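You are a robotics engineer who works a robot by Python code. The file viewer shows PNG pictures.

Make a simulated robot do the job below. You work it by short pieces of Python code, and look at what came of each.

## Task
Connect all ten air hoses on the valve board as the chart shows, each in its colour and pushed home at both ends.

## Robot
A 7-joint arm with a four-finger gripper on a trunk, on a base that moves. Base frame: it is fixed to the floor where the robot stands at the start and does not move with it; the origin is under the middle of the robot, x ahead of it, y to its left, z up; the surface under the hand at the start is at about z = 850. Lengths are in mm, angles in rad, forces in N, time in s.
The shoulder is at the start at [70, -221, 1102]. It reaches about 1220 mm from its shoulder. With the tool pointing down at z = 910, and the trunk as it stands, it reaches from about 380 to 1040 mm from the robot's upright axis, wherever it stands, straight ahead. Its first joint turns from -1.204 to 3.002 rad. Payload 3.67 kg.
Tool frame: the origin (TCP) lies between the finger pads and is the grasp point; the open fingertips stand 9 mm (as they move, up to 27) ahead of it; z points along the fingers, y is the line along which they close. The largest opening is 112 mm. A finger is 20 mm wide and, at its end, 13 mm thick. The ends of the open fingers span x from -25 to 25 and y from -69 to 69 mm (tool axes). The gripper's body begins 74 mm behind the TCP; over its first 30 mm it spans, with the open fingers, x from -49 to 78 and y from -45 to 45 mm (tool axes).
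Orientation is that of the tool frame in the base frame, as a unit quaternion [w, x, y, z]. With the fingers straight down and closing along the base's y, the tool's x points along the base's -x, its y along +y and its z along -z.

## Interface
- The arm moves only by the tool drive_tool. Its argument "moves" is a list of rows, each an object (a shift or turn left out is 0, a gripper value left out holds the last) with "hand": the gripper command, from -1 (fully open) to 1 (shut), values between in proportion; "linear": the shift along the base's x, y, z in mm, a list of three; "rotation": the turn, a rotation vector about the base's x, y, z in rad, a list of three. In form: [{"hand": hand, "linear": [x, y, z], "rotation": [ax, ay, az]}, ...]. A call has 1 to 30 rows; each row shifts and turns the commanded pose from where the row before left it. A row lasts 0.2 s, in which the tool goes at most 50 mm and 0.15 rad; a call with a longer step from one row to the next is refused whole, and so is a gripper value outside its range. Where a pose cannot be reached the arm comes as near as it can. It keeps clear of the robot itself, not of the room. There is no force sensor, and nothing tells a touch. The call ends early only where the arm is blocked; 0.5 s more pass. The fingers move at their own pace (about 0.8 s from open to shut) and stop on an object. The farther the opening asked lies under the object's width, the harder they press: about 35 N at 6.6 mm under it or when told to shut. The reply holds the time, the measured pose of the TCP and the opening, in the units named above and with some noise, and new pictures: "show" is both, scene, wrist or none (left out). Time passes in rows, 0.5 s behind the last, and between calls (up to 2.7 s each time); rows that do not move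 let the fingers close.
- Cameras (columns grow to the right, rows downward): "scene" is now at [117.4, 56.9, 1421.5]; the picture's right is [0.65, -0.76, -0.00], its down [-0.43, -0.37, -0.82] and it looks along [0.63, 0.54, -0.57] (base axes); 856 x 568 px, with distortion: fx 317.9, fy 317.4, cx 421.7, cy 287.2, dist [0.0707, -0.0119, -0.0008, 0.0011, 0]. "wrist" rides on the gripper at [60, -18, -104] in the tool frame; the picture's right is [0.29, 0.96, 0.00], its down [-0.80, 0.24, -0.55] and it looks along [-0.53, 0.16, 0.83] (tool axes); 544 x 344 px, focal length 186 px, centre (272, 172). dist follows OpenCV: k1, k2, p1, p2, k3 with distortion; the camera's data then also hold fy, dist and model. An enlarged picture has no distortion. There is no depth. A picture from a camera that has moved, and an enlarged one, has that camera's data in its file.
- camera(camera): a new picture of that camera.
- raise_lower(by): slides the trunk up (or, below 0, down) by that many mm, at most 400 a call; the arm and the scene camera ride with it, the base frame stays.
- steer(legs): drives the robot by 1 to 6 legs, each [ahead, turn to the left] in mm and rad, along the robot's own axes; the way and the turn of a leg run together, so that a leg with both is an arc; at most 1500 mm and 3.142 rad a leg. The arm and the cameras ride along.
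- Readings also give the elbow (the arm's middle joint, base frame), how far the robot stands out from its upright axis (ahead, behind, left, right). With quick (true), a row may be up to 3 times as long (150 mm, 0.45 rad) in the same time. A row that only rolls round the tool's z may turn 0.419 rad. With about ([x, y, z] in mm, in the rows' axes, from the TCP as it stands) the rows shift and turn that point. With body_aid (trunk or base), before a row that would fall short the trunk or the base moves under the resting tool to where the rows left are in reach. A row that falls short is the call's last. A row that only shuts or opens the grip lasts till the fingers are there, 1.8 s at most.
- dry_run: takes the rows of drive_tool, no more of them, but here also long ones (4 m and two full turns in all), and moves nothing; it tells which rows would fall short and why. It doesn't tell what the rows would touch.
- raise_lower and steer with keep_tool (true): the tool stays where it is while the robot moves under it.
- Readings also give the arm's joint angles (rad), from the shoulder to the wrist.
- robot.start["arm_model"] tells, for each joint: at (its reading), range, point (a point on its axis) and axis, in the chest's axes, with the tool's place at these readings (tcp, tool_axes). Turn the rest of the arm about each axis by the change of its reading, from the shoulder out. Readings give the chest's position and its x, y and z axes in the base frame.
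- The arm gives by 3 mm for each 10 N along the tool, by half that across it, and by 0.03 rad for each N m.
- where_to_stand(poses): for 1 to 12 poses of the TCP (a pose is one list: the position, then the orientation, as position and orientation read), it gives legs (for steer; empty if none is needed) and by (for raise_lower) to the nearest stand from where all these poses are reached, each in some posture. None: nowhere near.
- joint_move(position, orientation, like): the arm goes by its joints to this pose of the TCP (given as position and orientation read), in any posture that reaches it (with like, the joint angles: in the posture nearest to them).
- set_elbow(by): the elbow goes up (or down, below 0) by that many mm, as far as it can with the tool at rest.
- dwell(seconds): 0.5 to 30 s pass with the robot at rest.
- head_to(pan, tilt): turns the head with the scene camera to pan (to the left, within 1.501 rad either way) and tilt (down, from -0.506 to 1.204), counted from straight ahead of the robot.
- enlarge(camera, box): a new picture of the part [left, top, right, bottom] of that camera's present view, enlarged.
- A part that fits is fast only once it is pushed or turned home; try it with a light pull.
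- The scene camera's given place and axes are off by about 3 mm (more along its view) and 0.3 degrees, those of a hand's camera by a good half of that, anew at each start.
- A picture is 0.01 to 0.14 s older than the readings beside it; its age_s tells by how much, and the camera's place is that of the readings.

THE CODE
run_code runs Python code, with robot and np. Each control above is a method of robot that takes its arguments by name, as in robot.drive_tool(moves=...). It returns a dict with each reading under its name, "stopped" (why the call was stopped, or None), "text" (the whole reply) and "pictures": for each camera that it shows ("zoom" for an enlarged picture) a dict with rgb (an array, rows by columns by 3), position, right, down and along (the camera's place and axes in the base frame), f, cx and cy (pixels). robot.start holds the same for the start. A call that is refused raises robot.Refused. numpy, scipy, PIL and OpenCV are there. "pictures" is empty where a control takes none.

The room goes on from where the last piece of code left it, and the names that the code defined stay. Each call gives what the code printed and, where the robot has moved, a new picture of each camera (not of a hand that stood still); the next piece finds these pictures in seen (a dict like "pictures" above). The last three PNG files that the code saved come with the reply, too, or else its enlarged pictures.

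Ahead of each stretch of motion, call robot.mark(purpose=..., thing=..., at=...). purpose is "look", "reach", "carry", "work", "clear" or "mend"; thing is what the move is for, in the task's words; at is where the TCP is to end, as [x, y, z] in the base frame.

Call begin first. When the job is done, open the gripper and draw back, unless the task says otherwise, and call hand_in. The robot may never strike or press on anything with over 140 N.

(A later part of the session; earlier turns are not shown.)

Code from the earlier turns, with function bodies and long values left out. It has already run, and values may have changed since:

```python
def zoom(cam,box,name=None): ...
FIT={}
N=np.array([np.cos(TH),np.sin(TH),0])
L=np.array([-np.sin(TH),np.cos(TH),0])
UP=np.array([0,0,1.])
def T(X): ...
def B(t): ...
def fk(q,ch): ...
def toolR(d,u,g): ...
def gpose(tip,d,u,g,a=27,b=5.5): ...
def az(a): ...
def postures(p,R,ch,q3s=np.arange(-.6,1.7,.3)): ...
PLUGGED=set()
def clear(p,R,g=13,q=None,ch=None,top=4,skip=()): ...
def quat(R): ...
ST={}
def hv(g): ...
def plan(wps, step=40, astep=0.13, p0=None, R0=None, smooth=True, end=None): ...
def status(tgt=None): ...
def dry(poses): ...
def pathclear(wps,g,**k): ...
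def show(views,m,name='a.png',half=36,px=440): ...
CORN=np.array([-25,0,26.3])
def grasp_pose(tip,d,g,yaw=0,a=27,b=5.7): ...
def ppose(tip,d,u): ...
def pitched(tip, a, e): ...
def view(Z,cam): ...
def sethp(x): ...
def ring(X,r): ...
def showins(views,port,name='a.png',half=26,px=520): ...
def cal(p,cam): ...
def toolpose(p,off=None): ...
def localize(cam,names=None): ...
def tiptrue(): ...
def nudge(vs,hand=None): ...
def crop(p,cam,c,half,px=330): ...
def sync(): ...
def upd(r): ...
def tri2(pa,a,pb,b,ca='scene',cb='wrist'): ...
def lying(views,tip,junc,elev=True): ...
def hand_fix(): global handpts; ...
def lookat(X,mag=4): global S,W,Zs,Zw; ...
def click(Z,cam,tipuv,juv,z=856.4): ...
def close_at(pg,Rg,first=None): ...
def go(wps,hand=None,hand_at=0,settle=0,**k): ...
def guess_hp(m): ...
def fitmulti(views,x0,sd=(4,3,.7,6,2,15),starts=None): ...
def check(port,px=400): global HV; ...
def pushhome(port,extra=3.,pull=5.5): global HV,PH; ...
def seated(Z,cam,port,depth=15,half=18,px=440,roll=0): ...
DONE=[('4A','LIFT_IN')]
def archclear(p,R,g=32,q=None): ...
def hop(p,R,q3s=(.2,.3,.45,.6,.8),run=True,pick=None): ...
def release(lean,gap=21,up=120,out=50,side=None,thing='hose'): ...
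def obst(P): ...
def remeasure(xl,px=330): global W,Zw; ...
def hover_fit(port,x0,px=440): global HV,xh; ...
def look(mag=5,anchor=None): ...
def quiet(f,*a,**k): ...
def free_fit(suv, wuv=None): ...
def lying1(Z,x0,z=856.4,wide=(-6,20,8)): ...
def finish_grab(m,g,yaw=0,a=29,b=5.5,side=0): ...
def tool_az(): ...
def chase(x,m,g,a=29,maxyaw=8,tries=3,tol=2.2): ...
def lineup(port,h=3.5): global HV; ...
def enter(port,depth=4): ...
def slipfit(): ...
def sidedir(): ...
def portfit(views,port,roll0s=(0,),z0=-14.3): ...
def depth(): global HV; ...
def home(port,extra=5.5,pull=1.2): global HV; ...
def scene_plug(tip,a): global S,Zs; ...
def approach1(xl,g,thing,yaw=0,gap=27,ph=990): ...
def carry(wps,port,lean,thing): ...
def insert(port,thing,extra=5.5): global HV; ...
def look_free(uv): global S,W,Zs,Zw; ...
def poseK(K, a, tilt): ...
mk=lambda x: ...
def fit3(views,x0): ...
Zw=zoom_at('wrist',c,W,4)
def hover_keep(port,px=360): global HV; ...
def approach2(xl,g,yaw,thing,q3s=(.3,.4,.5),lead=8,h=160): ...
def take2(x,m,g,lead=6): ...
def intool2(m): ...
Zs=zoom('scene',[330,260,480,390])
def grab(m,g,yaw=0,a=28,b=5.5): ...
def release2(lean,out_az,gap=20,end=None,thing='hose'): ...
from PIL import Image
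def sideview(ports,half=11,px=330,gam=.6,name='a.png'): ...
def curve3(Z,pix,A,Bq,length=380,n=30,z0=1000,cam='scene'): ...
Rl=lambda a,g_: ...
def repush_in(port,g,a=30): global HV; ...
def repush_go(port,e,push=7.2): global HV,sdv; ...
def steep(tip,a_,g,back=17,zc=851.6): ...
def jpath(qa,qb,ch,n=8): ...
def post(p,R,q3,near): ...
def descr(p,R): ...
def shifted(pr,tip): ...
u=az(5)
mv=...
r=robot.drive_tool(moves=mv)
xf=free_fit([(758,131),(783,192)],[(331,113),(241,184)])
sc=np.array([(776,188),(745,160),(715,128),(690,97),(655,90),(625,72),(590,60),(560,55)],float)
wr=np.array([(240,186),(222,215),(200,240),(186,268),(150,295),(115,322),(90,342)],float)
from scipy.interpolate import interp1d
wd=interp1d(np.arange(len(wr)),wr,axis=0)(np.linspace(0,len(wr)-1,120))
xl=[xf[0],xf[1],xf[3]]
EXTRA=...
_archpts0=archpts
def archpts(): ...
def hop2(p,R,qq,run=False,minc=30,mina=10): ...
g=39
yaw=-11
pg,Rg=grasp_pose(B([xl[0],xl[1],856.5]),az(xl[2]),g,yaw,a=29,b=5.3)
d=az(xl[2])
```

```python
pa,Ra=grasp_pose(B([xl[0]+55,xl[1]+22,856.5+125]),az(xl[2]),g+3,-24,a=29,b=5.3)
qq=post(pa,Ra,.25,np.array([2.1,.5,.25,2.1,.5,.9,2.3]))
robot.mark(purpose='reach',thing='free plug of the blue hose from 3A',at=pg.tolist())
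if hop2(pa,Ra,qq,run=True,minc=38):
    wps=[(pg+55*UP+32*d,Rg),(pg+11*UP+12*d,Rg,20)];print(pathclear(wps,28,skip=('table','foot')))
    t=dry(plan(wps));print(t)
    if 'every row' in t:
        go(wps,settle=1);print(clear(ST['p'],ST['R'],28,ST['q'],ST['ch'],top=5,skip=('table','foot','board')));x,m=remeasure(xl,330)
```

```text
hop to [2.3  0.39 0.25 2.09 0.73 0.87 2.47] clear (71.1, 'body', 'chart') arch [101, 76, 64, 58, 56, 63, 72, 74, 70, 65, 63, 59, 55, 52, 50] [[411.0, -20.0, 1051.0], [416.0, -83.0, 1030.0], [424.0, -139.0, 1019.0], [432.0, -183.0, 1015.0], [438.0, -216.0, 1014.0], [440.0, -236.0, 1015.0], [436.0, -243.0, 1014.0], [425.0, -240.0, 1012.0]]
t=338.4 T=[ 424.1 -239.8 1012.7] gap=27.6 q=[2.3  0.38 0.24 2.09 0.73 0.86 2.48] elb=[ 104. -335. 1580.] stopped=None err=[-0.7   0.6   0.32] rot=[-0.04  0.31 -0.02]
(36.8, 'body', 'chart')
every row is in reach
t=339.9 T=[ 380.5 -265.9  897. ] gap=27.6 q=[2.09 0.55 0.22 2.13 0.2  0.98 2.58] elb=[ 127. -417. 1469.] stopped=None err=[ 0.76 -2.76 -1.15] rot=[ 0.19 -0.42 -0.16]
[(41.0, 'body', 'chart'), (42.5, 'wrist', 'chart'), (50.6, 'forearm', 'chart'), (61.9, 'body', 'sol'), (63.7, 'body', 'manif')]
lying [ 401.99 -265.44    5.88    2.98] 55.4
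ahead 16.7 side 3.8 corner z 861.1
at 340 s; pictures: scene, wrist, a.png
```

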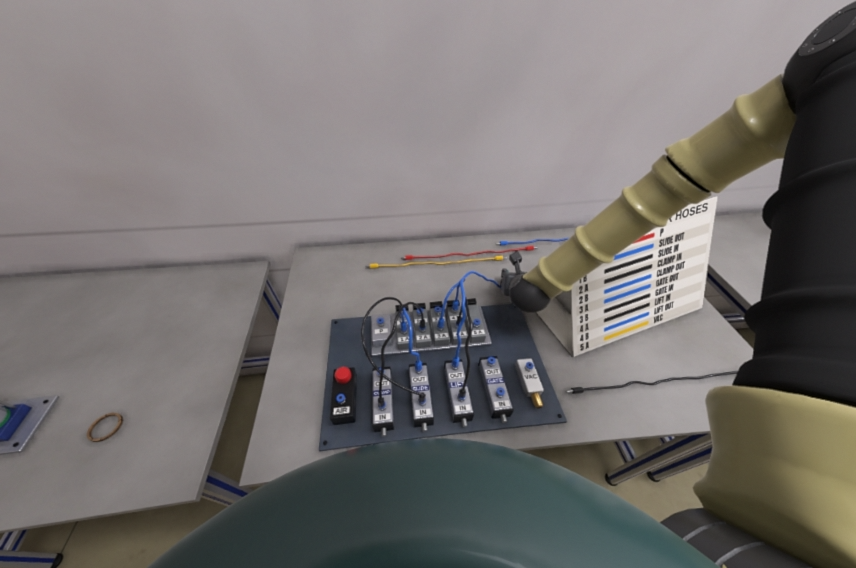

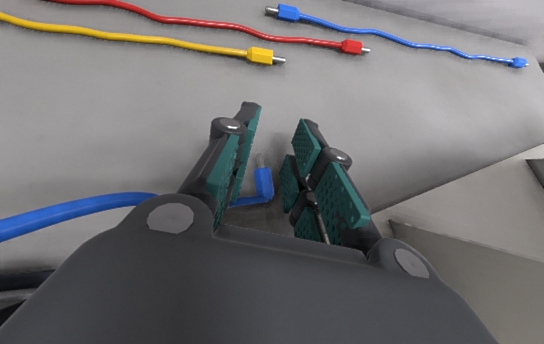

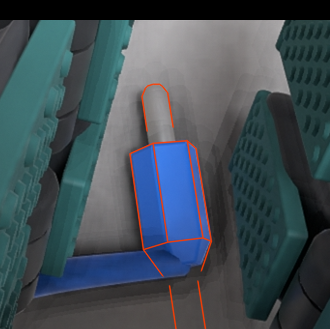

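```python
pg,Rg=grasp_pose(m[0],m[1],g,-13,a=24,b=5.2);print(clear(pg,Rg,28,top=3,skip=('table','foot','board')))
go([(pg,Rg,8)],settle=1);x,m=remeasure(x,330);print(tool_az(),intool2(m))
```

```text
[(26.9, 'wrist', 'chart'), (28.5, 'body', 'chart'), (64.7, 'body', 'manif')]
t=340.9 T=[ 373.7 -267.5  888.3] gap=27.6 q=[2.08 0.59 0.18 2.13 0.05 0.92 2.57] elb=[ 115. -431. 1462.] stopped=None err=[ 0.29 -0.19  1.1 ] rot=[0.07 0.08 0.4 ]
lying [ 397.43 -261.43   24.12    1.86] 50.0
ahead 20.1 side 5.1 corner z 852.3
-6.6691362518872666 {'tip': [18.2, -8.7], 'front': [5.3, -1.1], 'rear': [-12.8, 9.7], 'junc': [-17.9, 12.8]}
at 341 s; pictures: scene, wrist, a.png
```

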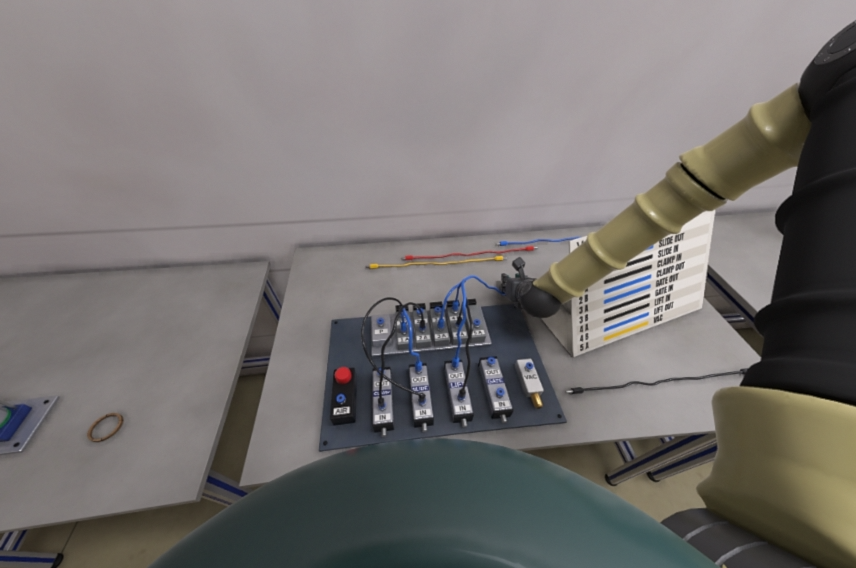

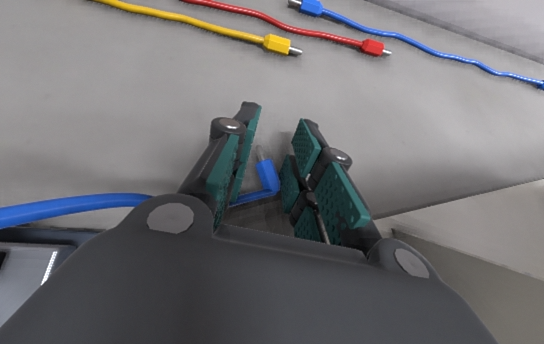

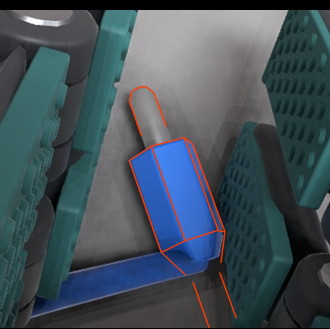

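```python
f=az(tool_az());w=np.cross(f,UP)
r=robot.drive_tool(moves=[{'linear':(1.5*w-.6*UP).tolist(),'hand':hv(18.5)},{'linear':[0,0,0]},{'linear':(-4.5*f).tolist()},{'linear':(-4.5*f).tolist()},{'linear':[0,0,0]}]);upd(r);status()
c=T(ST['p']+ST['R']@CORN+28*f);x,m=remeasure([c[0],c[1],tool_az()+10],330);print(tool_az(),intool2(m))
```

```text
t=342.3 T=[ 363.6 -267.3  888.8] gap=19.2 q=[2.09 0.6  0.18 2.15 0.04 0.93 2.56] elb=[ 117. -438. 1464.] stopped=None
lying [ 388.86 -261.48   13.22   16.56] 11.5
ahead 21.5 side 0.5 corner z 852.8
-6.65501908650988 {'tip': [19.8, -8.7], 'front': [5.7, -3.6], 'rear': [-14.1, 3.6], 'junc': [-19.7, 5.6]}
at 342 s; pictures: scene, wrist, a.png
```

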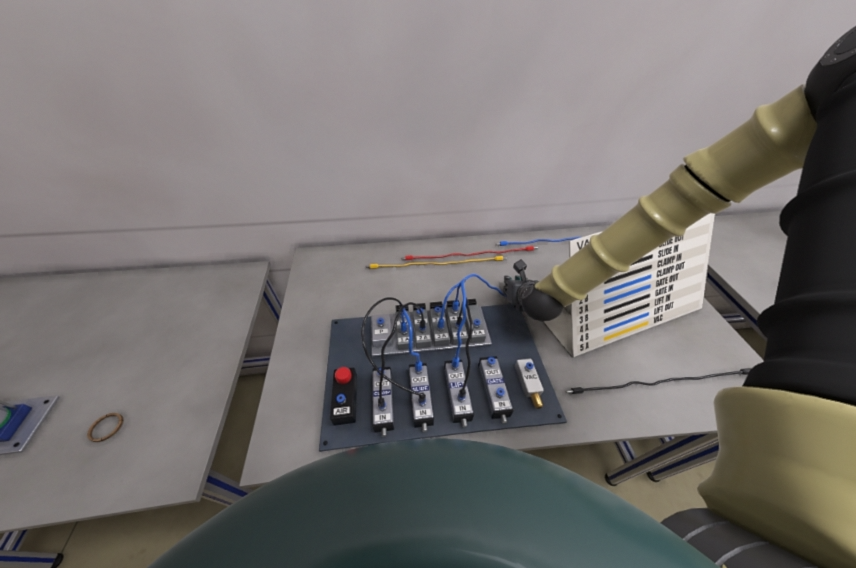

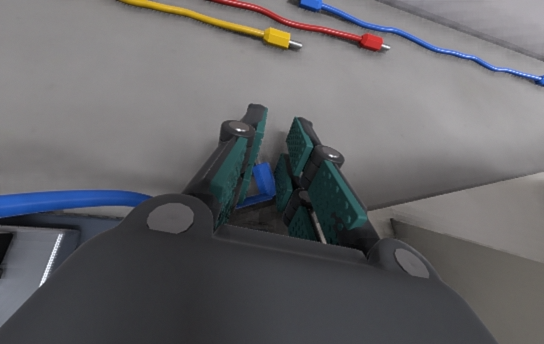

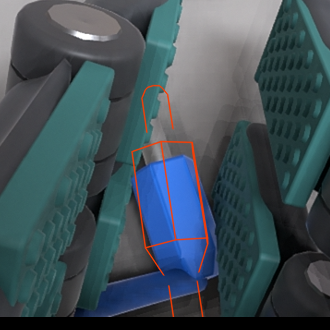

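```python
x,m=lying1(Zw,[c[0]-12,c[1]+5,22],wide=(-8,10,8));print(intool2(m));show([(Zw,'wrist')],m,'a.png',px=520);Image.fromarray(Zw['rgb']).resize((1088,688)).save('b.png')
```

```text
lying [ 384.48 -259.13   22.52    2.27] 20.9
{'tip': [15.1, -10.5], 'front': [2.0, -3.2], 'rear': [-16.3, 7.1], 'junc': [-21.5, 10.0]}
at 342 s; pictures: a.png, b.png
```

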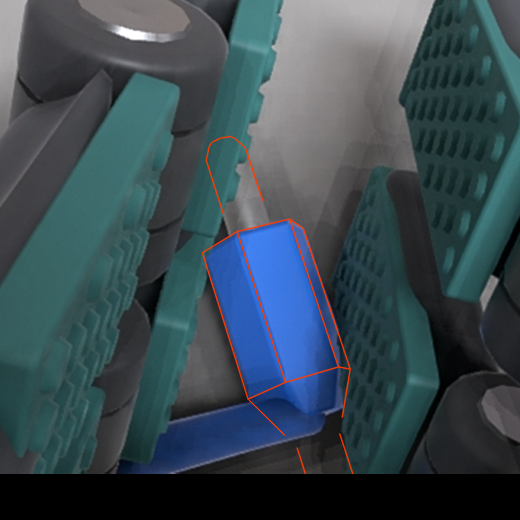

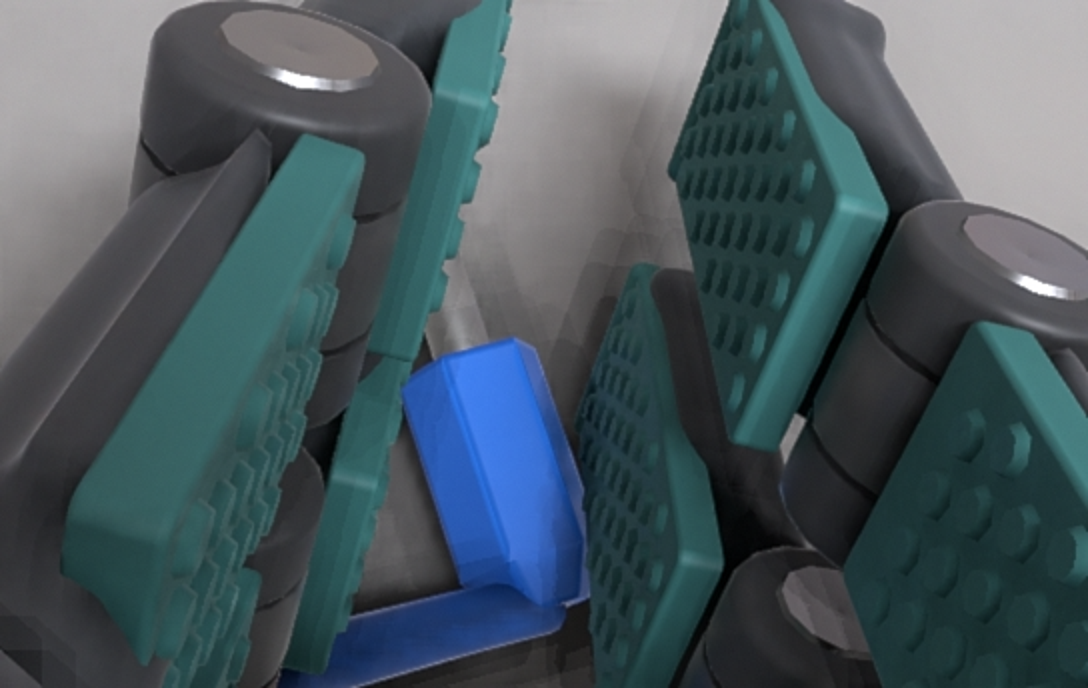

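```python
robot.mark(purpose='mend',thing='free plug of the blue hose, lying askew',at=ST['p'].tolist())
r=robot.drive_tool(moves=[{'linear':(-2*f-1.2*UP).tolist()},{'hand':1}]);upd(r);status()
c=T(ST['p']+ST['R']@CORN+18*f);x,m=remeasure([c[0],c[1],tool_az()+12],400);print(tool_az(),intool2(m))
```

```text
t=343.5 T=[ 361.6 -266.2  889.3] gap=16.2 q=[2.08 0.6  0.18 2.15 0.04 0.94 2.56] elb=[ 116. -436. 1462.] stopped=None
lying [ 382.11 -264.72    5.56    6.1 ] 24.7
ahead 16.0 side 1.7 corner z 853.4
-7.093362911915162 {'tip': [15.4, -4.2], 'front': [0.8, -0.9], 'rear': [-19.7, 3.7], 'junc': [-25.5, 5.0]}
at 344 s; pictures: scene, wrist, a.png
```

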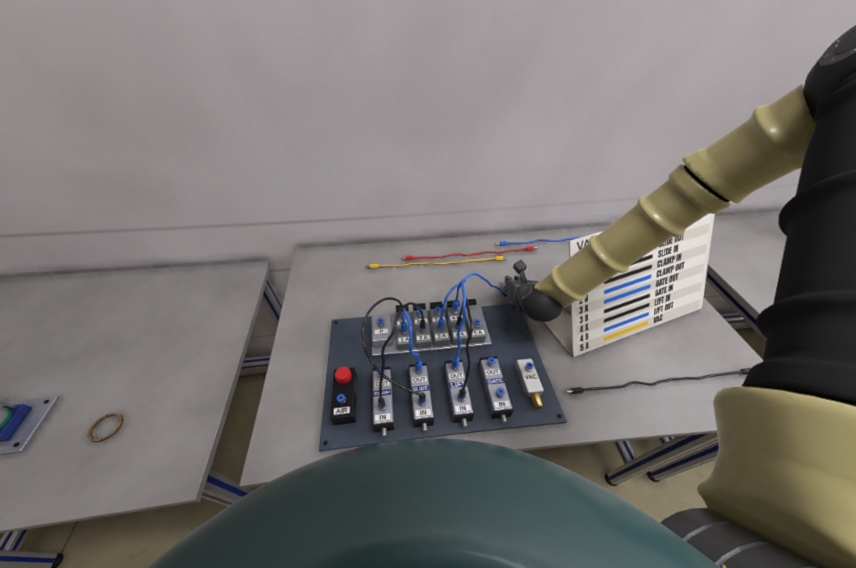

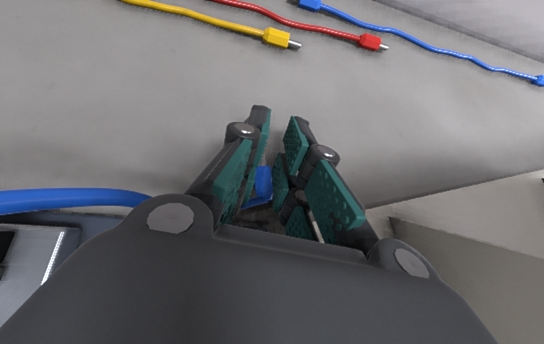

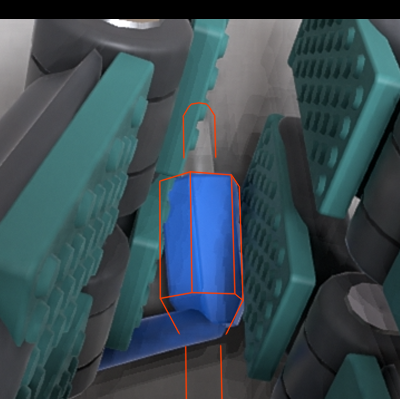

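```python
def cornerpose(n,l,z,a_,g): R=toolR(az(a_),UP,g);return B([n,l,z])-R@CORN,R
wps=[cornerpose(378,-272,861,-18,39)+(12,),cornerpose(395,-300,863,-48,39),cornerpose(397,-318,860,-68,39),cornerpose(397,-318,851.8,-68,39)+(8,)]
ps=plan(wps,astep=.13)
for p,R in ps:
    q=post(p,R,.2,ST['q']);print(q.round(2),clear(p,R,16,q,ST['ch'],top=2,skip=('table','foot','board')),archclear(p,R,16,q))
print(dry(ps))
```

```text
[2.09 0.56 0.2  2.14 0.18 0.98 2.59] [(37.2, 'body', 'chart'), (41.1, 'wrist', 'chart')] 7
[2.09 0.5  0.2  2.13 0.31 1.02 2.65] [(44.9, 'body', 'chart'), (51.0, 'wrist', 'chart')] 7
[2.09 0.44 0.2  2.1  0.44 1.04 2.7 ] [(51.7, 'body', 'chart'), (57.8, 'body', 'sol')] 7
[2.08 0.39 0.2  2.07 0.57 1.05 2.74] [(56.5, 'body', 'sol'), (58.9, 'body', 'chart')] 9
[2.08 0.35 0.2  2.04 0.7  1.05 2.77] [(54.4, 'body', 'sol'), (60.1, 'body', 'valves')] 7
[2.08 0.31 0.2  2.   0.84 1.05 2.79] [(52.4, 'body', 'sol'), (61.4, 'body', 'valves')] 8
[2.07 0.28 0.2  1.96 0.97 1.06 2.8 ] [(53.4, 'body', 'sol'), (59.5, 'wrist', 'sol')] -3
[2.06 0.26 0.2  1.91 1.1  1.06 2.8 ] [(58.2, 'wrist', 'sol'), (58.5, 'body', 'sol')] -17
[2.05 0.24 0.2  1.87 1.22 1.07 2.79] [(58.9, 'wrist', 'sol'), (61.5, 'body', 'sol')] -21
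[2.03 0.24 0.2  1.86 1.21 1.07 2.8 ] [(52.4, 'wrist', 'sol'), (57.6, 'body', 'sol')] -24
every row is in reach
at 344 s; pictures: scene, wrist
```

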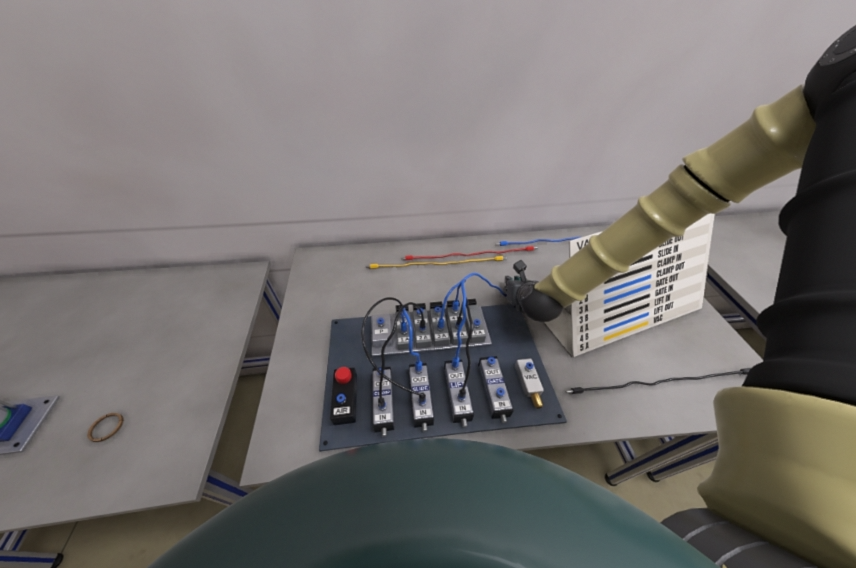

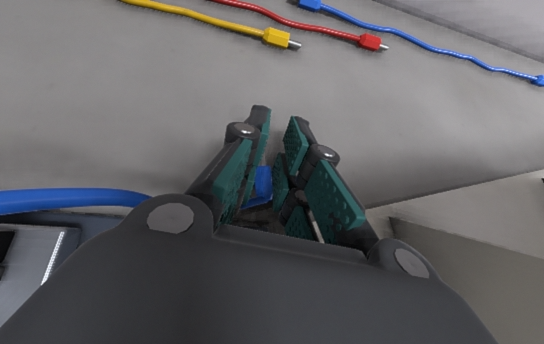

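```python
wps=[cornerpose(378,-272,861,-16,39)+(12,),cornerpose(396,-300,863,-42,39),cornerpose(399,-314,858,-58,39),cornerpose(399,-314,851.6,-58,39)+(8,)]
robot.mark(purpose='mend',thing='free plug of the blue hose, drawn straight for a proper grip',at=wps[-1][0].tolist())
go(wps,settle=1,astep=.14);f=az(tool_az())
c=T(ST['p']+ST['R']@CORN+16*f);x,m=remeasure([c[0],c[1],tool_az()+10],400);print(tool_az(),intool2(m));Z1=zoom('scene',[400,235,560,365],'b.png')
```

```text
t=345.4 T=[ 396.4 -309.4  889.5] gap=14.7 q=[2.   0.44 0.35 1.92 0.95 1.21 2.68] elb=[ 166. -361. 1446.] stopped=None err=[-0.1   0.63  1.95] rot=[ 0.32 -0.2   0.02]
lying [ 409.66 -322.63  -45.7    17.75] 25.9
ahead 14.2 side 1.7 corner z 853.5
-57.704501022369016 {'tip': [13.7, -3.9], 'front': [-1.0, -0.8], 'rear': [-21.5, 3.6], 'junc': [-27.4, 4.8]}
at 345 s; pictures: scene, wrist, a.png, b.png
```

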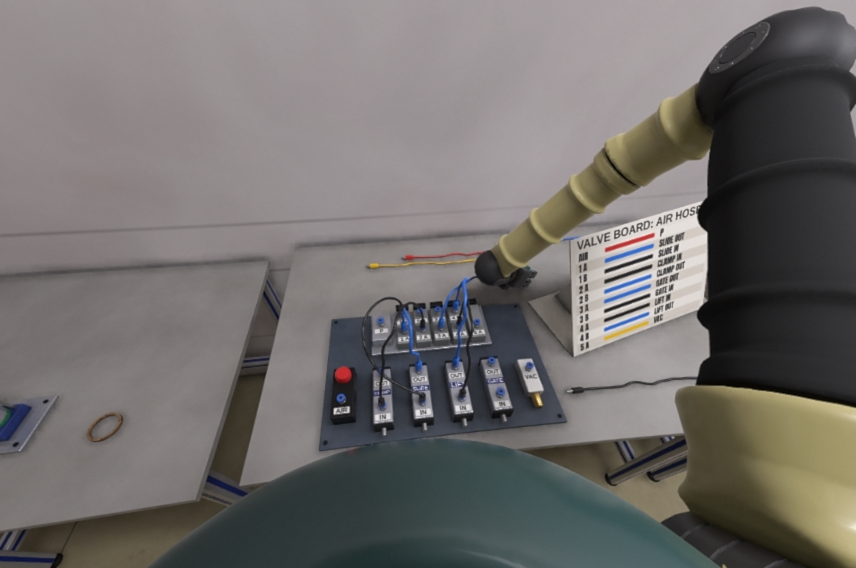

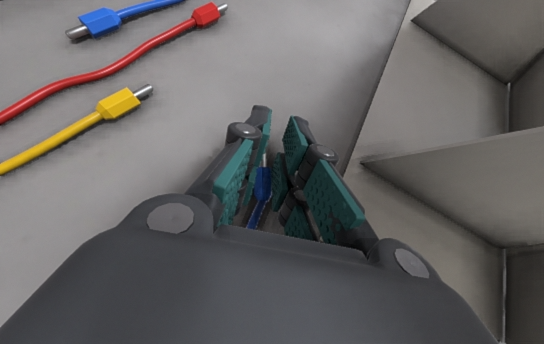

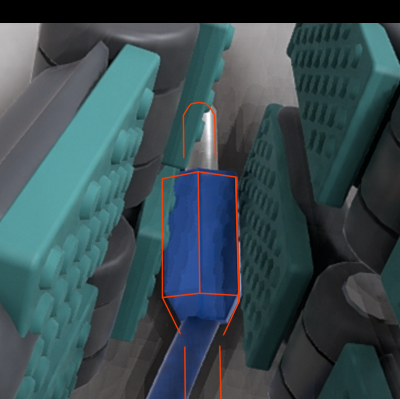

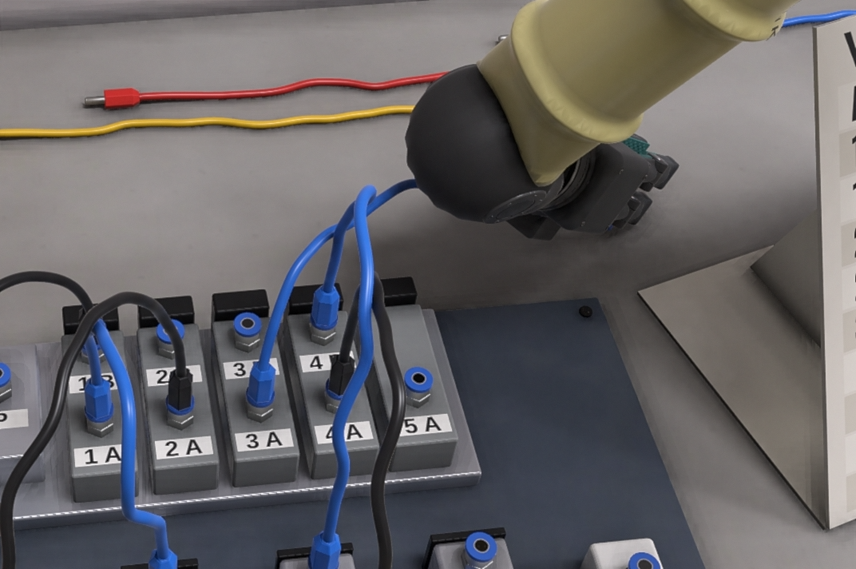

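```python
r=robot.drive_tool(moves=[{'linear':(-1.8*UP).tolist()},{'hand':hv(23)},{'linear':(-6*f).tolist()},{'linear':(-6*f).tolist()},{'linear':[0,0,0]}]);upd(r);status()
c=T(ST['p']+ST['R']@CORN+26*f);x,m=remeasure([c[0],c[1],tool_az()+6],400);print(tool_az(),intool2(m))
```

```text
t=347.0 T=[ 391.7 -298.6  885.9] gap=22.4 q=[1.99 0.43 0.36 1.93 0.96 1.24 2.7 ] elb=[ 173. -356. 1442.] stopped=None
lying [ 405.55 -321.7   -57.67    4.48] 60.4
ahead 21.9 side 0.7 corner z 850.0
-58.2614919841474 {'tip': [21.9, 0.5], 'front': [6.9, 0.6], 'rear': [-14.1, 0.8], 'junc': [-20.1, 0.9]}
at 347 s; pictures: scene, wrist, a.png
```

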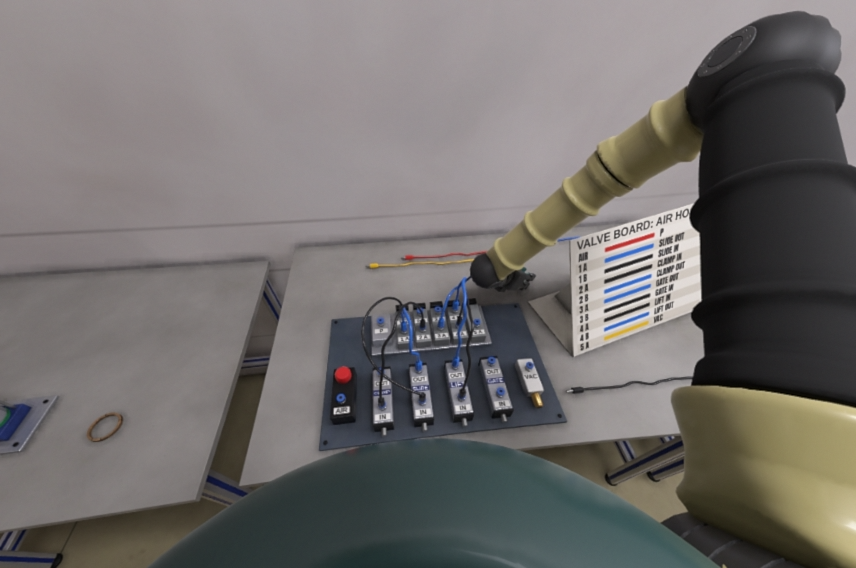

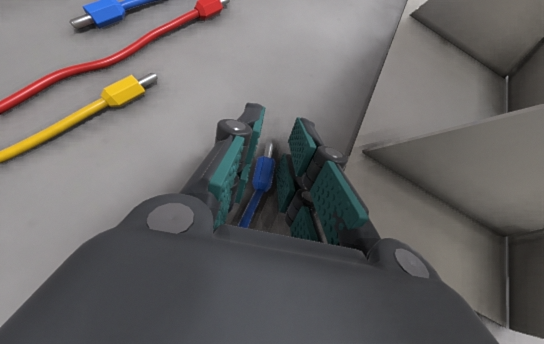

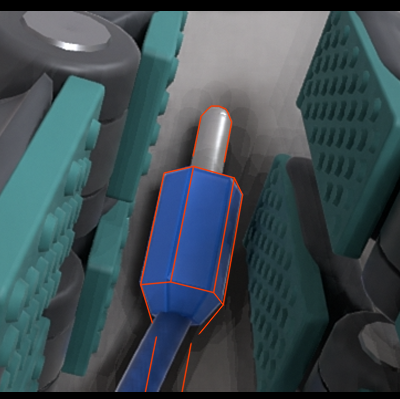

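```python
r=robot.drive_tool(moves=[{'linear':(-7.5*f+.8*UP).tolist()},{'linear':[0,0,0]}]);upd(r)
x,m=remeasure(x,300);ah=intool2(m)['tip'][0];print(ah)
if 25.5<ah<32:
    x0=finish_grab(m,39,tool_az()-x[2],a=min(max(ah,27),29.5))
    port='GATE_OUT';lean=-92
    wps=[pitched(B([400,-312,900]),-58,8)+(20,),pitched(B([365,-255,965]),-62,30),pitched(B([290,-190,1000]),-72,50),pitched(B([190,-160,985]),-88,72),ppose(FIT[port]+38*UP+8*N-5*L,-UP,az(lean)),ppose(FIT[port]+13*UP,-UP,az(lean))+(20,)]
    ps=plan(wps);q=ST['q']
    for p,R in ps:
        q=post(p,R,.45,q);print(descr(p,R)[0],q.round(2),clear(p,R,15,q,ST['ch'],top=1,skip=('table','foot','board')),archclear(p,R,15,q))
    print(dry(ps))
```

```text
lying [ 407.07 -322.76  -57.82    3.18] 62.2
ahead 30.2 side 0.7 corner z 851.6
30.2
adjust [-0.11 -1.12 -0.71]
t=348.7 T=[ 386.  -292.9  885.9] gap=15.2 q=[1.99 0.43 0.37 1.94 0.96 1.24 2.71] elb=[ 173. -357. 1442.] stopped=None
corner z 849.9
[31.71  5.45  0.   38.87  0.    0.  ]
[403.0, -319.0, 873.0] [2.   0.52 0.45 1.97 0.97 1.27 2.61] [(57.0, 'forearm', 'chart')] -5
[401.0, -314.0, 891.0] [2.05 0.54 0.45 1.98 1.03 1.22 2.56] [(65.9, 'forearm', 'chart')] 9
[394.0, -303.0, 910.0] [2.12 0.55 0.45 2.   1.13 1.16 2.5 ] [(63.2, 'body', 'chart')] 29
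[383.0, -284.0, 931.0] [2.19 0.57 0.45 2.01 1.29 1.08 2.41] [(55.4, 'body', 'chart')] 44
[371.0, -265.0, 953.0] [2.25 0.58 0.45 2.01 1.46 1.01 2.31] [(49.9, 'body', 'chart')] 49
[353.0, -245.0, 970.0] [2.31 0.6  0.45 2.02 1.62 0.96 2.23] [(49.8, 'body', 'chart')] 44
[328.0, -223.0, 982.0] [2.35 0.62 0.45 2.05 1.76 0.93 2.2 ] [(56.0, 'cam', 'chart')] 40
[303.0, -202.0, 993.0] [2.38 0.65 0.45 2.08 1.89 0.9  2.18] [(51.2, 'cam', 'chart')] 42
[277.0, -186.0, 998.0] [2.41 0.71 0.45 2.12 1.96 0.87 2.18] [(47.0, 'cam', 'chart')] 46
[249.0, -178.0, 993.0] [2.41 0.8  0.45 2.17 1.98 0.84 2.23] [(44.5, 'cam', 'chart')] 60
[222.0, -170.0, 989.0] [2.42 0.9  0.45 2.22 1.98 0.81 2.27] [(42.8, 'cam', 'chart')] 72
[195.0, -161.0, 986.0] [2.42 1.01 0.45 2.27 1.97 0.78 2.32] [(53.2, 'cam', 'chart')] 70
[171.0, -153.0, 973.0] [2.39 1.13 0.45 2.31 1.96 0.74 2.3 ] [(60.2, 'cam', 'chart')] 75
[148.0, -145.0, 958.0] [2.34 1.25 0.45 2.34 1.97 0.7  2.24] [(60.9, 'Bf', 'GATE_OUT')] 86
[131.0, -138.0, 943.0] [2.29 1.33 0.45 2.36 1.98 0.66 2.19] [(42.6, 'Bf', 'GATE_OUT')] 83
[125.0, -135.0, 924.0] [2.24 1.31 0.45 2.36 1.94 0.61 2.19] [(26.6, 'Bf', 'GATE_OUT')] 80
every row is in reach
at 349 s; pictures: scene, wrist, a.png
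```

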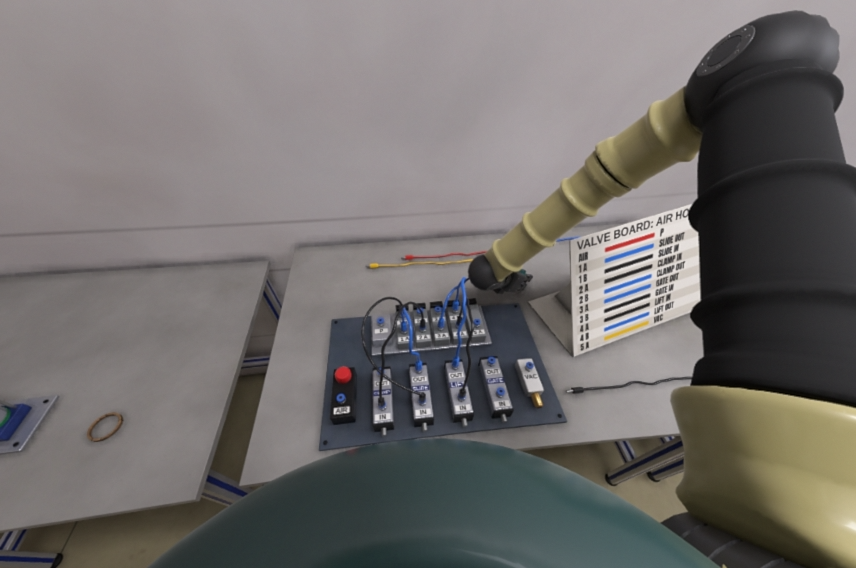

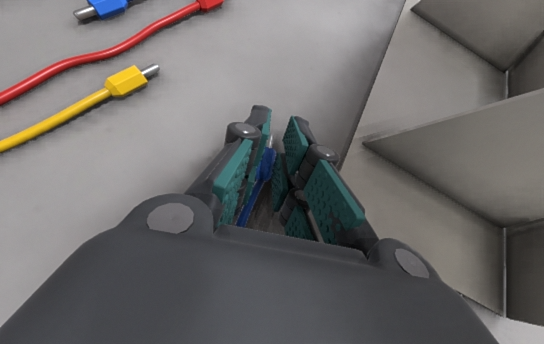

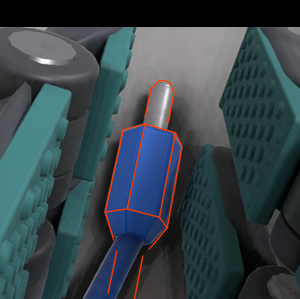

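```python
EXTRA=[]
if carry(wps,port,lean,'blue hose from 3A to GATE OUT'):
    hover_fit(port,x0);Z1=zoom('scene',[400,255,580,425],'b.png')
```

```text
path (9.0, 'A', 'foot') 16 arch [28, 59, 105, 101, 81, 72, 75, 83]
every row is in reach
t=352.7 T=[ 126.7 -169.5  958.8] gap=15.2 q=[2.19 1.34 0.5  2.35 1.93 0.63 2.19] elb=[-151. -648. 1336.] stopped=None err=[ 2.38 -4.46 -1.91] rot=[ 0.45 -0.26 -0.21]
  fit [31.22  4.45 -0.35 39.    0.69  1.3 ] 73.9
  fit [31.23  4.46 -0.36 38.96  0.69  1.24] 73.9
  fit [31.23  4.44 -0.37 39.03  0.7   0.99] 73.9
  fit [31.21  4.48 -0.36 38.96  0.7   1.61] 73.9
tip rel [ 2.55 -4.19 11.88] [-0.01  0.01 -1.  ]
at 353 s; pictures: scene, wrist, a.png, b.png
```

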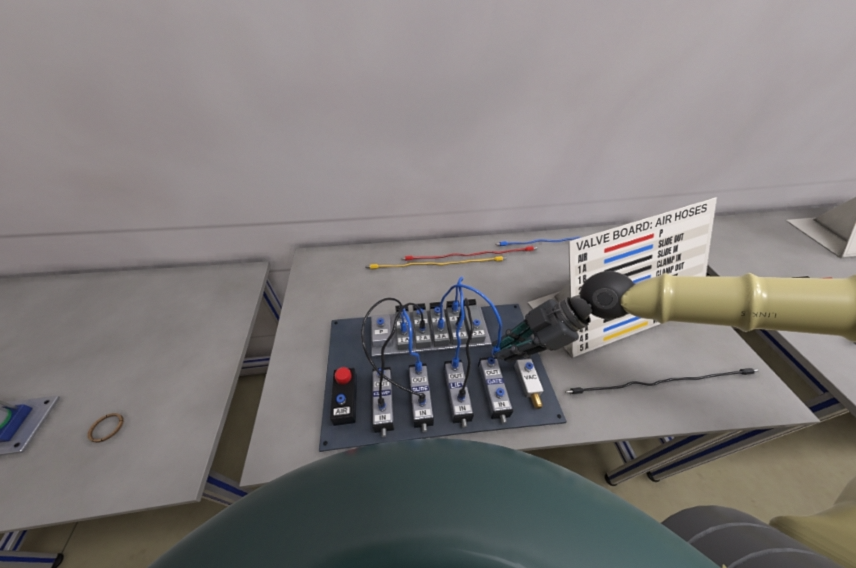

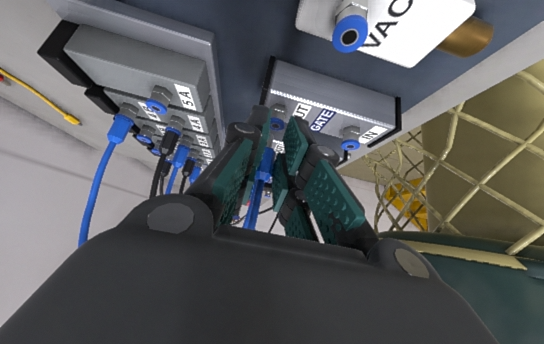

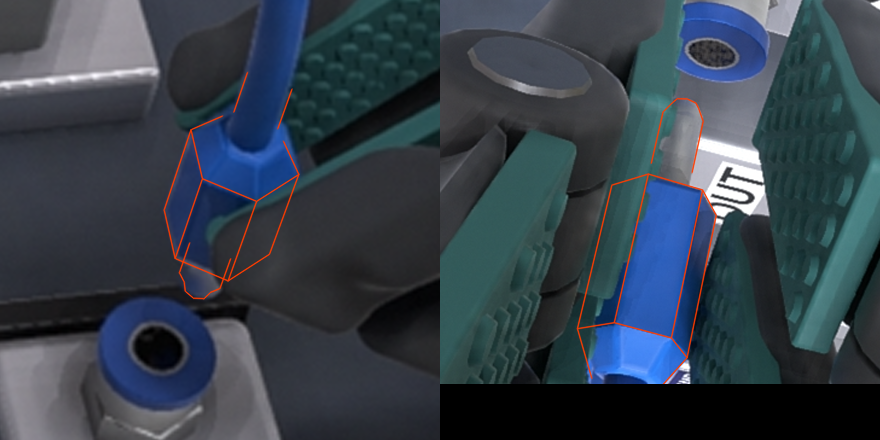

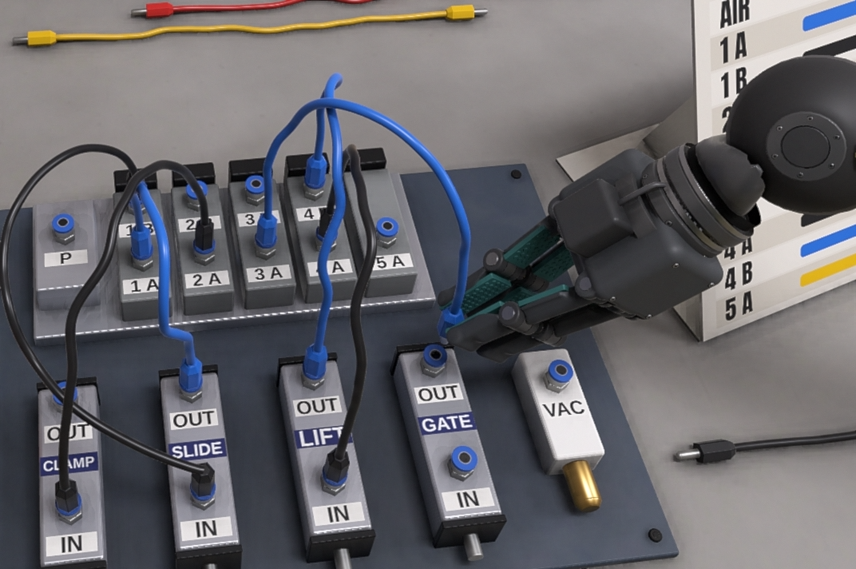

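```python
ok=insert(port,'blue hose plug into GATE OUT',extra=7);print(ok);sideview([port,'5A','4A','4B'],name='b.png')
```

```text
clear [(5.9, 'A', 'GATE_OUT'), (10.0, 'Bf', 'cyl'), (11.6, 'Bf', 'GATE_OUT')]
lined up [-0.6   0.86  2.59]
entered: tip rel [-0.27  0.49 -3.02] slip [-0.1  -0.12  0.07 -0.43 -0.32  0.16]
pushed: tip rel [ -0.14   0.82 -15.37] over 6.6
light pull: tip rel [ -0.14   0.76 -15.35] rose 0.02
True
GATE_OUT dist 155 elev 23.5
5A dist 186 elev 16.8
4A dist 226 elev 13.8
4B dist 250 elev 12.4
at 356 s; pictures: scene, wrist, a.png, b.png
```

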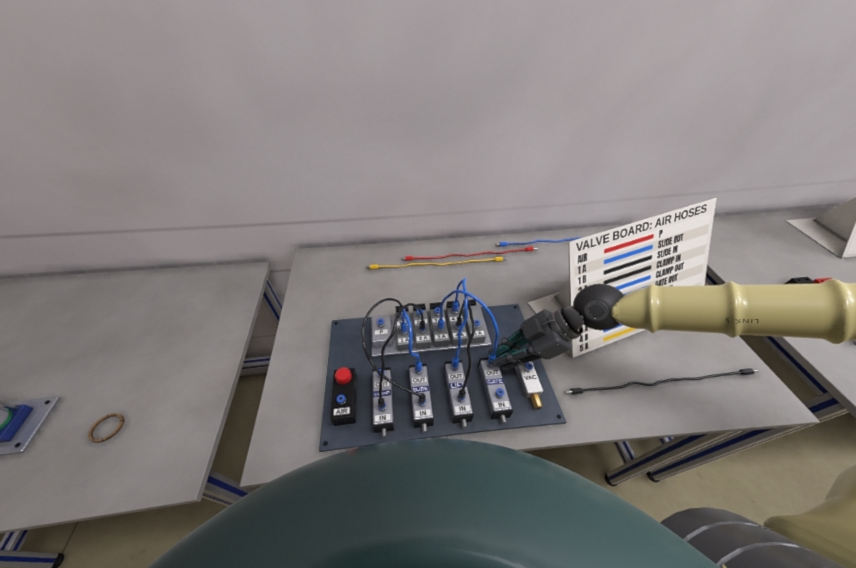

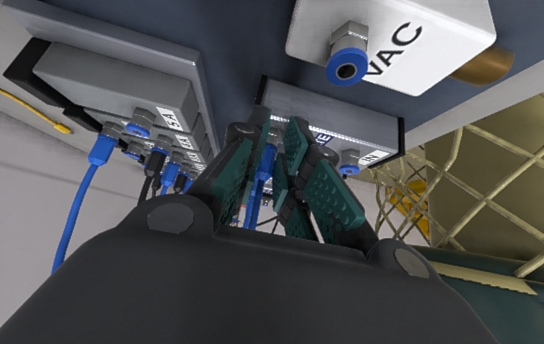

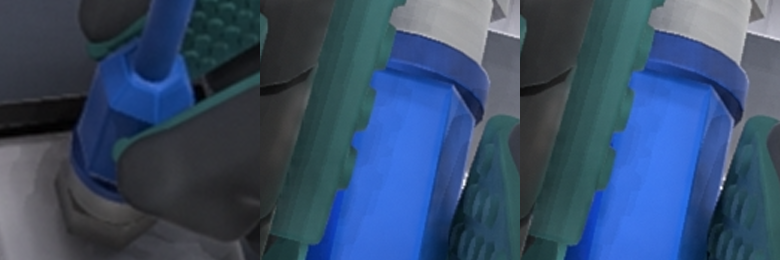

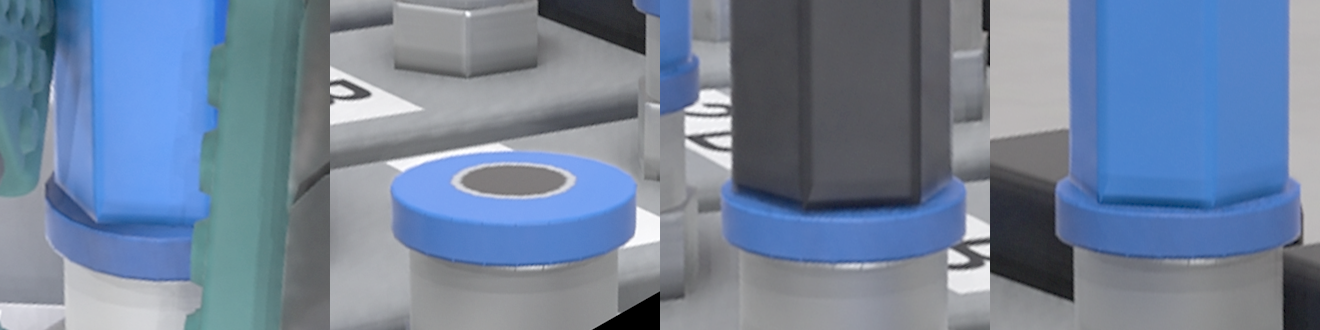

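```python
PLUGGED.add('GATE_OUT');DONE.append(('3A','GATE_OUT'));u=az(-100)
robot.mark(purpose='clear',thing='blue hose at GATE OUT',at=(ST['p']+64*UP+75*u).tolist())
r=robot.drive_tool(moves=[{'hand':hv(21)},{'linear':(14*UP+8*u).tolist()},{'linear':(25*UP+27*u).tolist(),'hand':hv(27)},{'linear':(25*UP+40*u).tolist()}]);upd(r);status()
sideview(['GATE_OUT','LIFT_OUT','LIFT_IN','3A'])
xr=scene_plug((73,-768),-90)
pg,Rg=grasp_pose(B([xr[0],xr[1],856.5]),az(xr[2]),20,0,a=29,b=5.3);print(clear(pg,Rg,27))
for q,m_,e in postures(pg,Rg,ST['ch'],(.2,.5,.8,1.1)):
    print('   ',q.round(2),round(m_,2),e.round(),[x for x in clear(pg,Rg,30,q,ST['ch'],top=400) if x[1]=='forearm'][0],archclear(pg,Rg,30,q))
print(T(fk(ST['q'],ST['ch'])[2][1]))
```

```text
t=358.4 T=[ 110.2 -240.2  997.5] gap=26.8 q=[2.31 1.64 0.58 2.34 1.94 0.99 2.11] elb=[-277. -666. 1244.] stopped=None
GATE_OUT dist 252 elev 30.4
LIFT_OUT dist 328 elev 22.9
LIFT_IN dist 336 elev 22.3
3A dist 357 elev 19.6
scene plug (array([  68.89, -756.39,  -90.36]), np.float64(69.72775895800488))
[(1.0, 'A', 'table'), (13.7, 'knuck', 'table'), (20.1, 'body', 'table'), (29.2, 'Bf', 'table')]
    [2.34 1.77 0.2  2.03 0.1  1.79 2.18] 0.22 [-324. -656. 1188.] (59.5, 'forearm', 'table') 323
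    [ 2.34  1.77  0.2   2.03 -3.04 -1.79 -0.97] -0.18 [-324. -656. 1188.] (59.4, 'forearm', 'table') 323
    [1.94 1.63 0.5  2.03 0.22 1.76 2.34] 0.24 [-281. -666. 1246.] (59.5, 'forearm', 'table') 323
    [ 1.94  1.63  0.5   2.03 -2.93 -1.76 -0.81] -0.06 [-281. -666. 1246.] (59.4, 'forearm', 'table') 323
    [1.62 1.61 0.8  2.03 0.23 1.76 2.36] 0.25 [-273. -666. 1254.] (59.5, 'forearm', 'table') 323
    [ 1.62  1.61  0.8   2.03 -2.91 -1.76 -0.78] -0.04 [-273. -666. 1254.] (59.4, 'forearm', 'table') 323
    [1.31 1.6  1.1  2.03 0.24 1.75 2.37] 0.25 [-269. -666. 1259.] (59.5, 'forearm', 'table') 323
    [ 1.31  1.6   1.1   2.03 -2.9  -1.75 -0.77] -0.03 [-269. -666. 1259.] (59.4, 'forearm', 'table') 323
[-275.66 -145.55 1280.05]
at 358 s; pictures: scene, wrist, a.png, b.png
```

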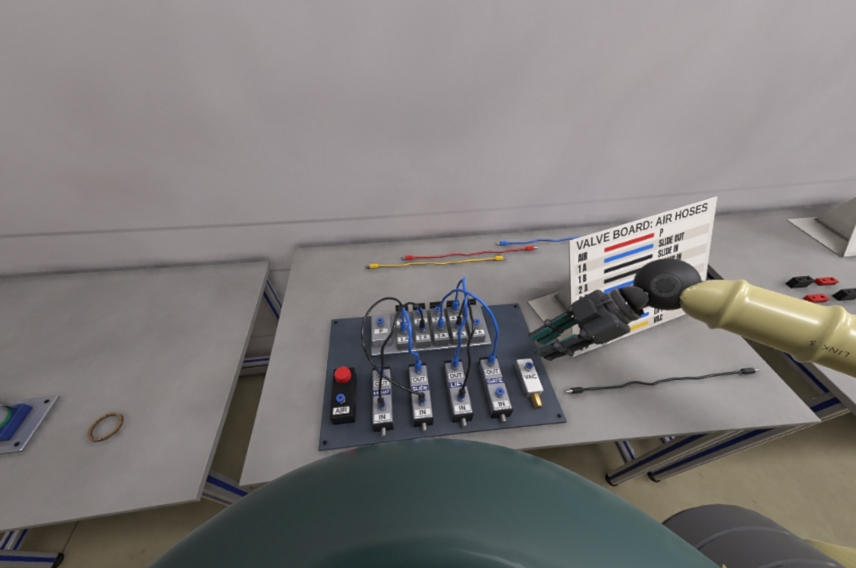

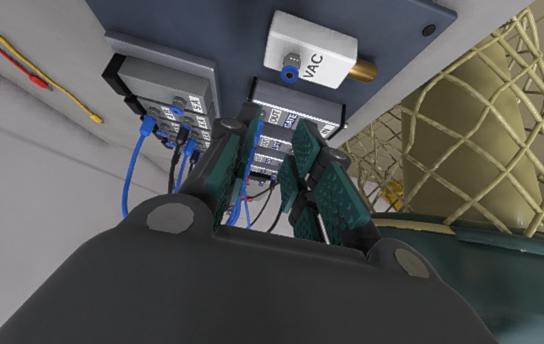

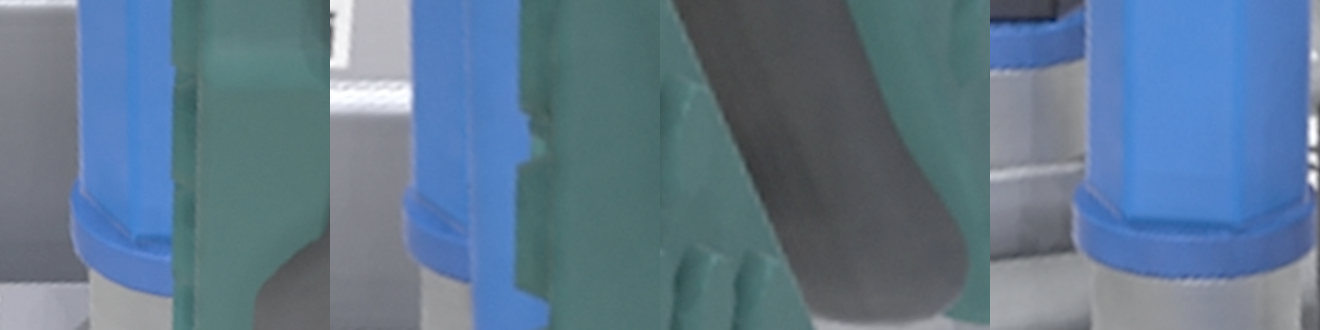

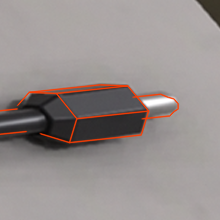

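```python
xl=scene_plug((62,-302),90);g=21
pg,Rg=grasp_pose(B([xl[0],xl[1],856.5]),az(xl[2]),g,0,a=29,b=5.3);print(T(pg),clear(pg,Rg,27))
for q,m_,e in postures(pg,Rg,ST['ch'],(.2,.5,.8,1.1)):
    print('   ',q.round(2),round(m_,2),e.round(),clear(pg,Rg,27,q,ST['ch'],top=2,skip=('table','board')))
pa,Ra=grasp_pose(B([xl[0],xl[1]-10,856.5+85]),az(xl[2]),30,0,a=29,b=5.3)
qq=post(pa,Ra,.58,np.array([2.2,1.7,.6,2.1,2.,1.,-1.]));hop2(pa,Ra,qq)
```

```text
scene plug (array([  58.84, -298.6 ,   91.58]), np.float64(83.23946367055612))
[  60.07 -343.17  883.96] [(1.0, 'A', 'table'), (14.4, 'knuck', 'table'), (22.3, 'body', 'table'), (29.0, 'Bf', 'table')]
    [ 2.01  1.72  0.5   1.96  2.64  1.1  -2.02] 0.23 [-322. -662. 1225.] [(46.5, 'wrist', 'table'), (46.6, 'knuck', 'chart')]
    [ 2.01  1.72  0.5   1.96 -0.5  -1.1   1.12] 0.55 [-322. -662. 1225.] [(46.5, 'wrist', 'table'), (46.6, 'knuck', 'chart')]
    [ 1.65  1.66  0.8   1.96  2.72  1.07 -2.1 ] 0.15 [-302. -665. 1252.] [(46.5, 'wrist', 'table'), (46.6, 'knuck', 'chart')]
    [ 1.65  1.66  0.8   1.96 -0.42 -1.07  1.05] 0.55 [-302. -665. 1252.] [(46.5, 'wrist', 'table'), (46.6, 'knuck', 'chart')]
    [ 1.33  1.64  1.1   1.96  2.76  1.05 -2.13] 0.11 [-291. -666. 1265.] [(46.5, 'wrist', 'table'), (46.6, 'knuck', 'chart')]
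    [ 1.33  1.64  1.1   1.96 -0.39 -1.05  1.01] 0.55 [-291. -666. 1265.] [(46.5, 'wrist', 'table'), (46.6, 'knuck', 'chart')]
hop to [ 2.43  2.07  0.58  2.11  2.19  1.42 -1.45] clear (56.4, 'Bf', 'VAC') arch [68, 74, 82, 90, 100, 112, 124, 130, 136, 143, 152, 162, 173, 178, 183] [[109.0, -237.0, 997.0], [107.0, -257.0, 994.0], [102.0, -276.0, 991.0], [96.0, -293.0, 988.0], [89.0, -309.0, 984.0], [80.0, -323.0, 980.0], [71.0, -336.0, 976.0], [60.0, -348.0, 971.0]]
at 358 s; pictures: b.png
```

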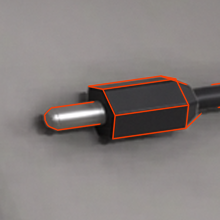

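```python
robot.mark(purpose='reach',thing='left plug of the last black hose',at=pg.tolist())
if hop2(pa,Ra,qq,run=True):
    wps=[(pg+14*UP,Rg,24)];t=dry(plan(wps));print(t)
    if 'every row' in t: go(wps,settle=1);x,m=remeasure(xl,330)
```

```text
hop to [ 2.43  2.07  0.58  2.11  2.19  1.42 -1.45] clear (56.4, 'Bf', 'VAC') arch [68, 74, 82, 90, 100, 112, 124, 130, 136, 143, 152, 162, 173, 178, 183] [[109.0, -237.0, 997.0], [107.0, -257.0, 994.0], [102.0, -276.0, 991.0], [96.0, -293.0, 988.0], [89.0, -309.0, 984.0], [80.0, -323.0, 980.0], [71.0, -336.0, 976.0], [60.0, -348.0, 971.0]]
t=364.2 T=[  61.1 -349.9  970.8] gap=26.8 q=[ 2.42  2.07  0.58  2.11  2.2   1.42 -1.46] elb=[-413. -610. 1084.] stopped=None err=[ 1.13 -2.06 -0.22] rot=[0.26 0.1  0.18]
every row is in reach
t=365.5 T=[  60.5 -341.   898.3] gap=26.8 q=[ 2.5   2.12  0.37  1.99  2.25  1.4  -1.62] elb=[-409. -596. 1050.] stopped=None err=[0.42 2.2  0.38] rot=[-0.24 -0.09 -0.12]
lying [  57.42 -299.66   91.19   64.99] 54.3
ahead 25.9 side -2.2 corner z 865.5
at 365 s; pictures: scene, wrist, a.png
```

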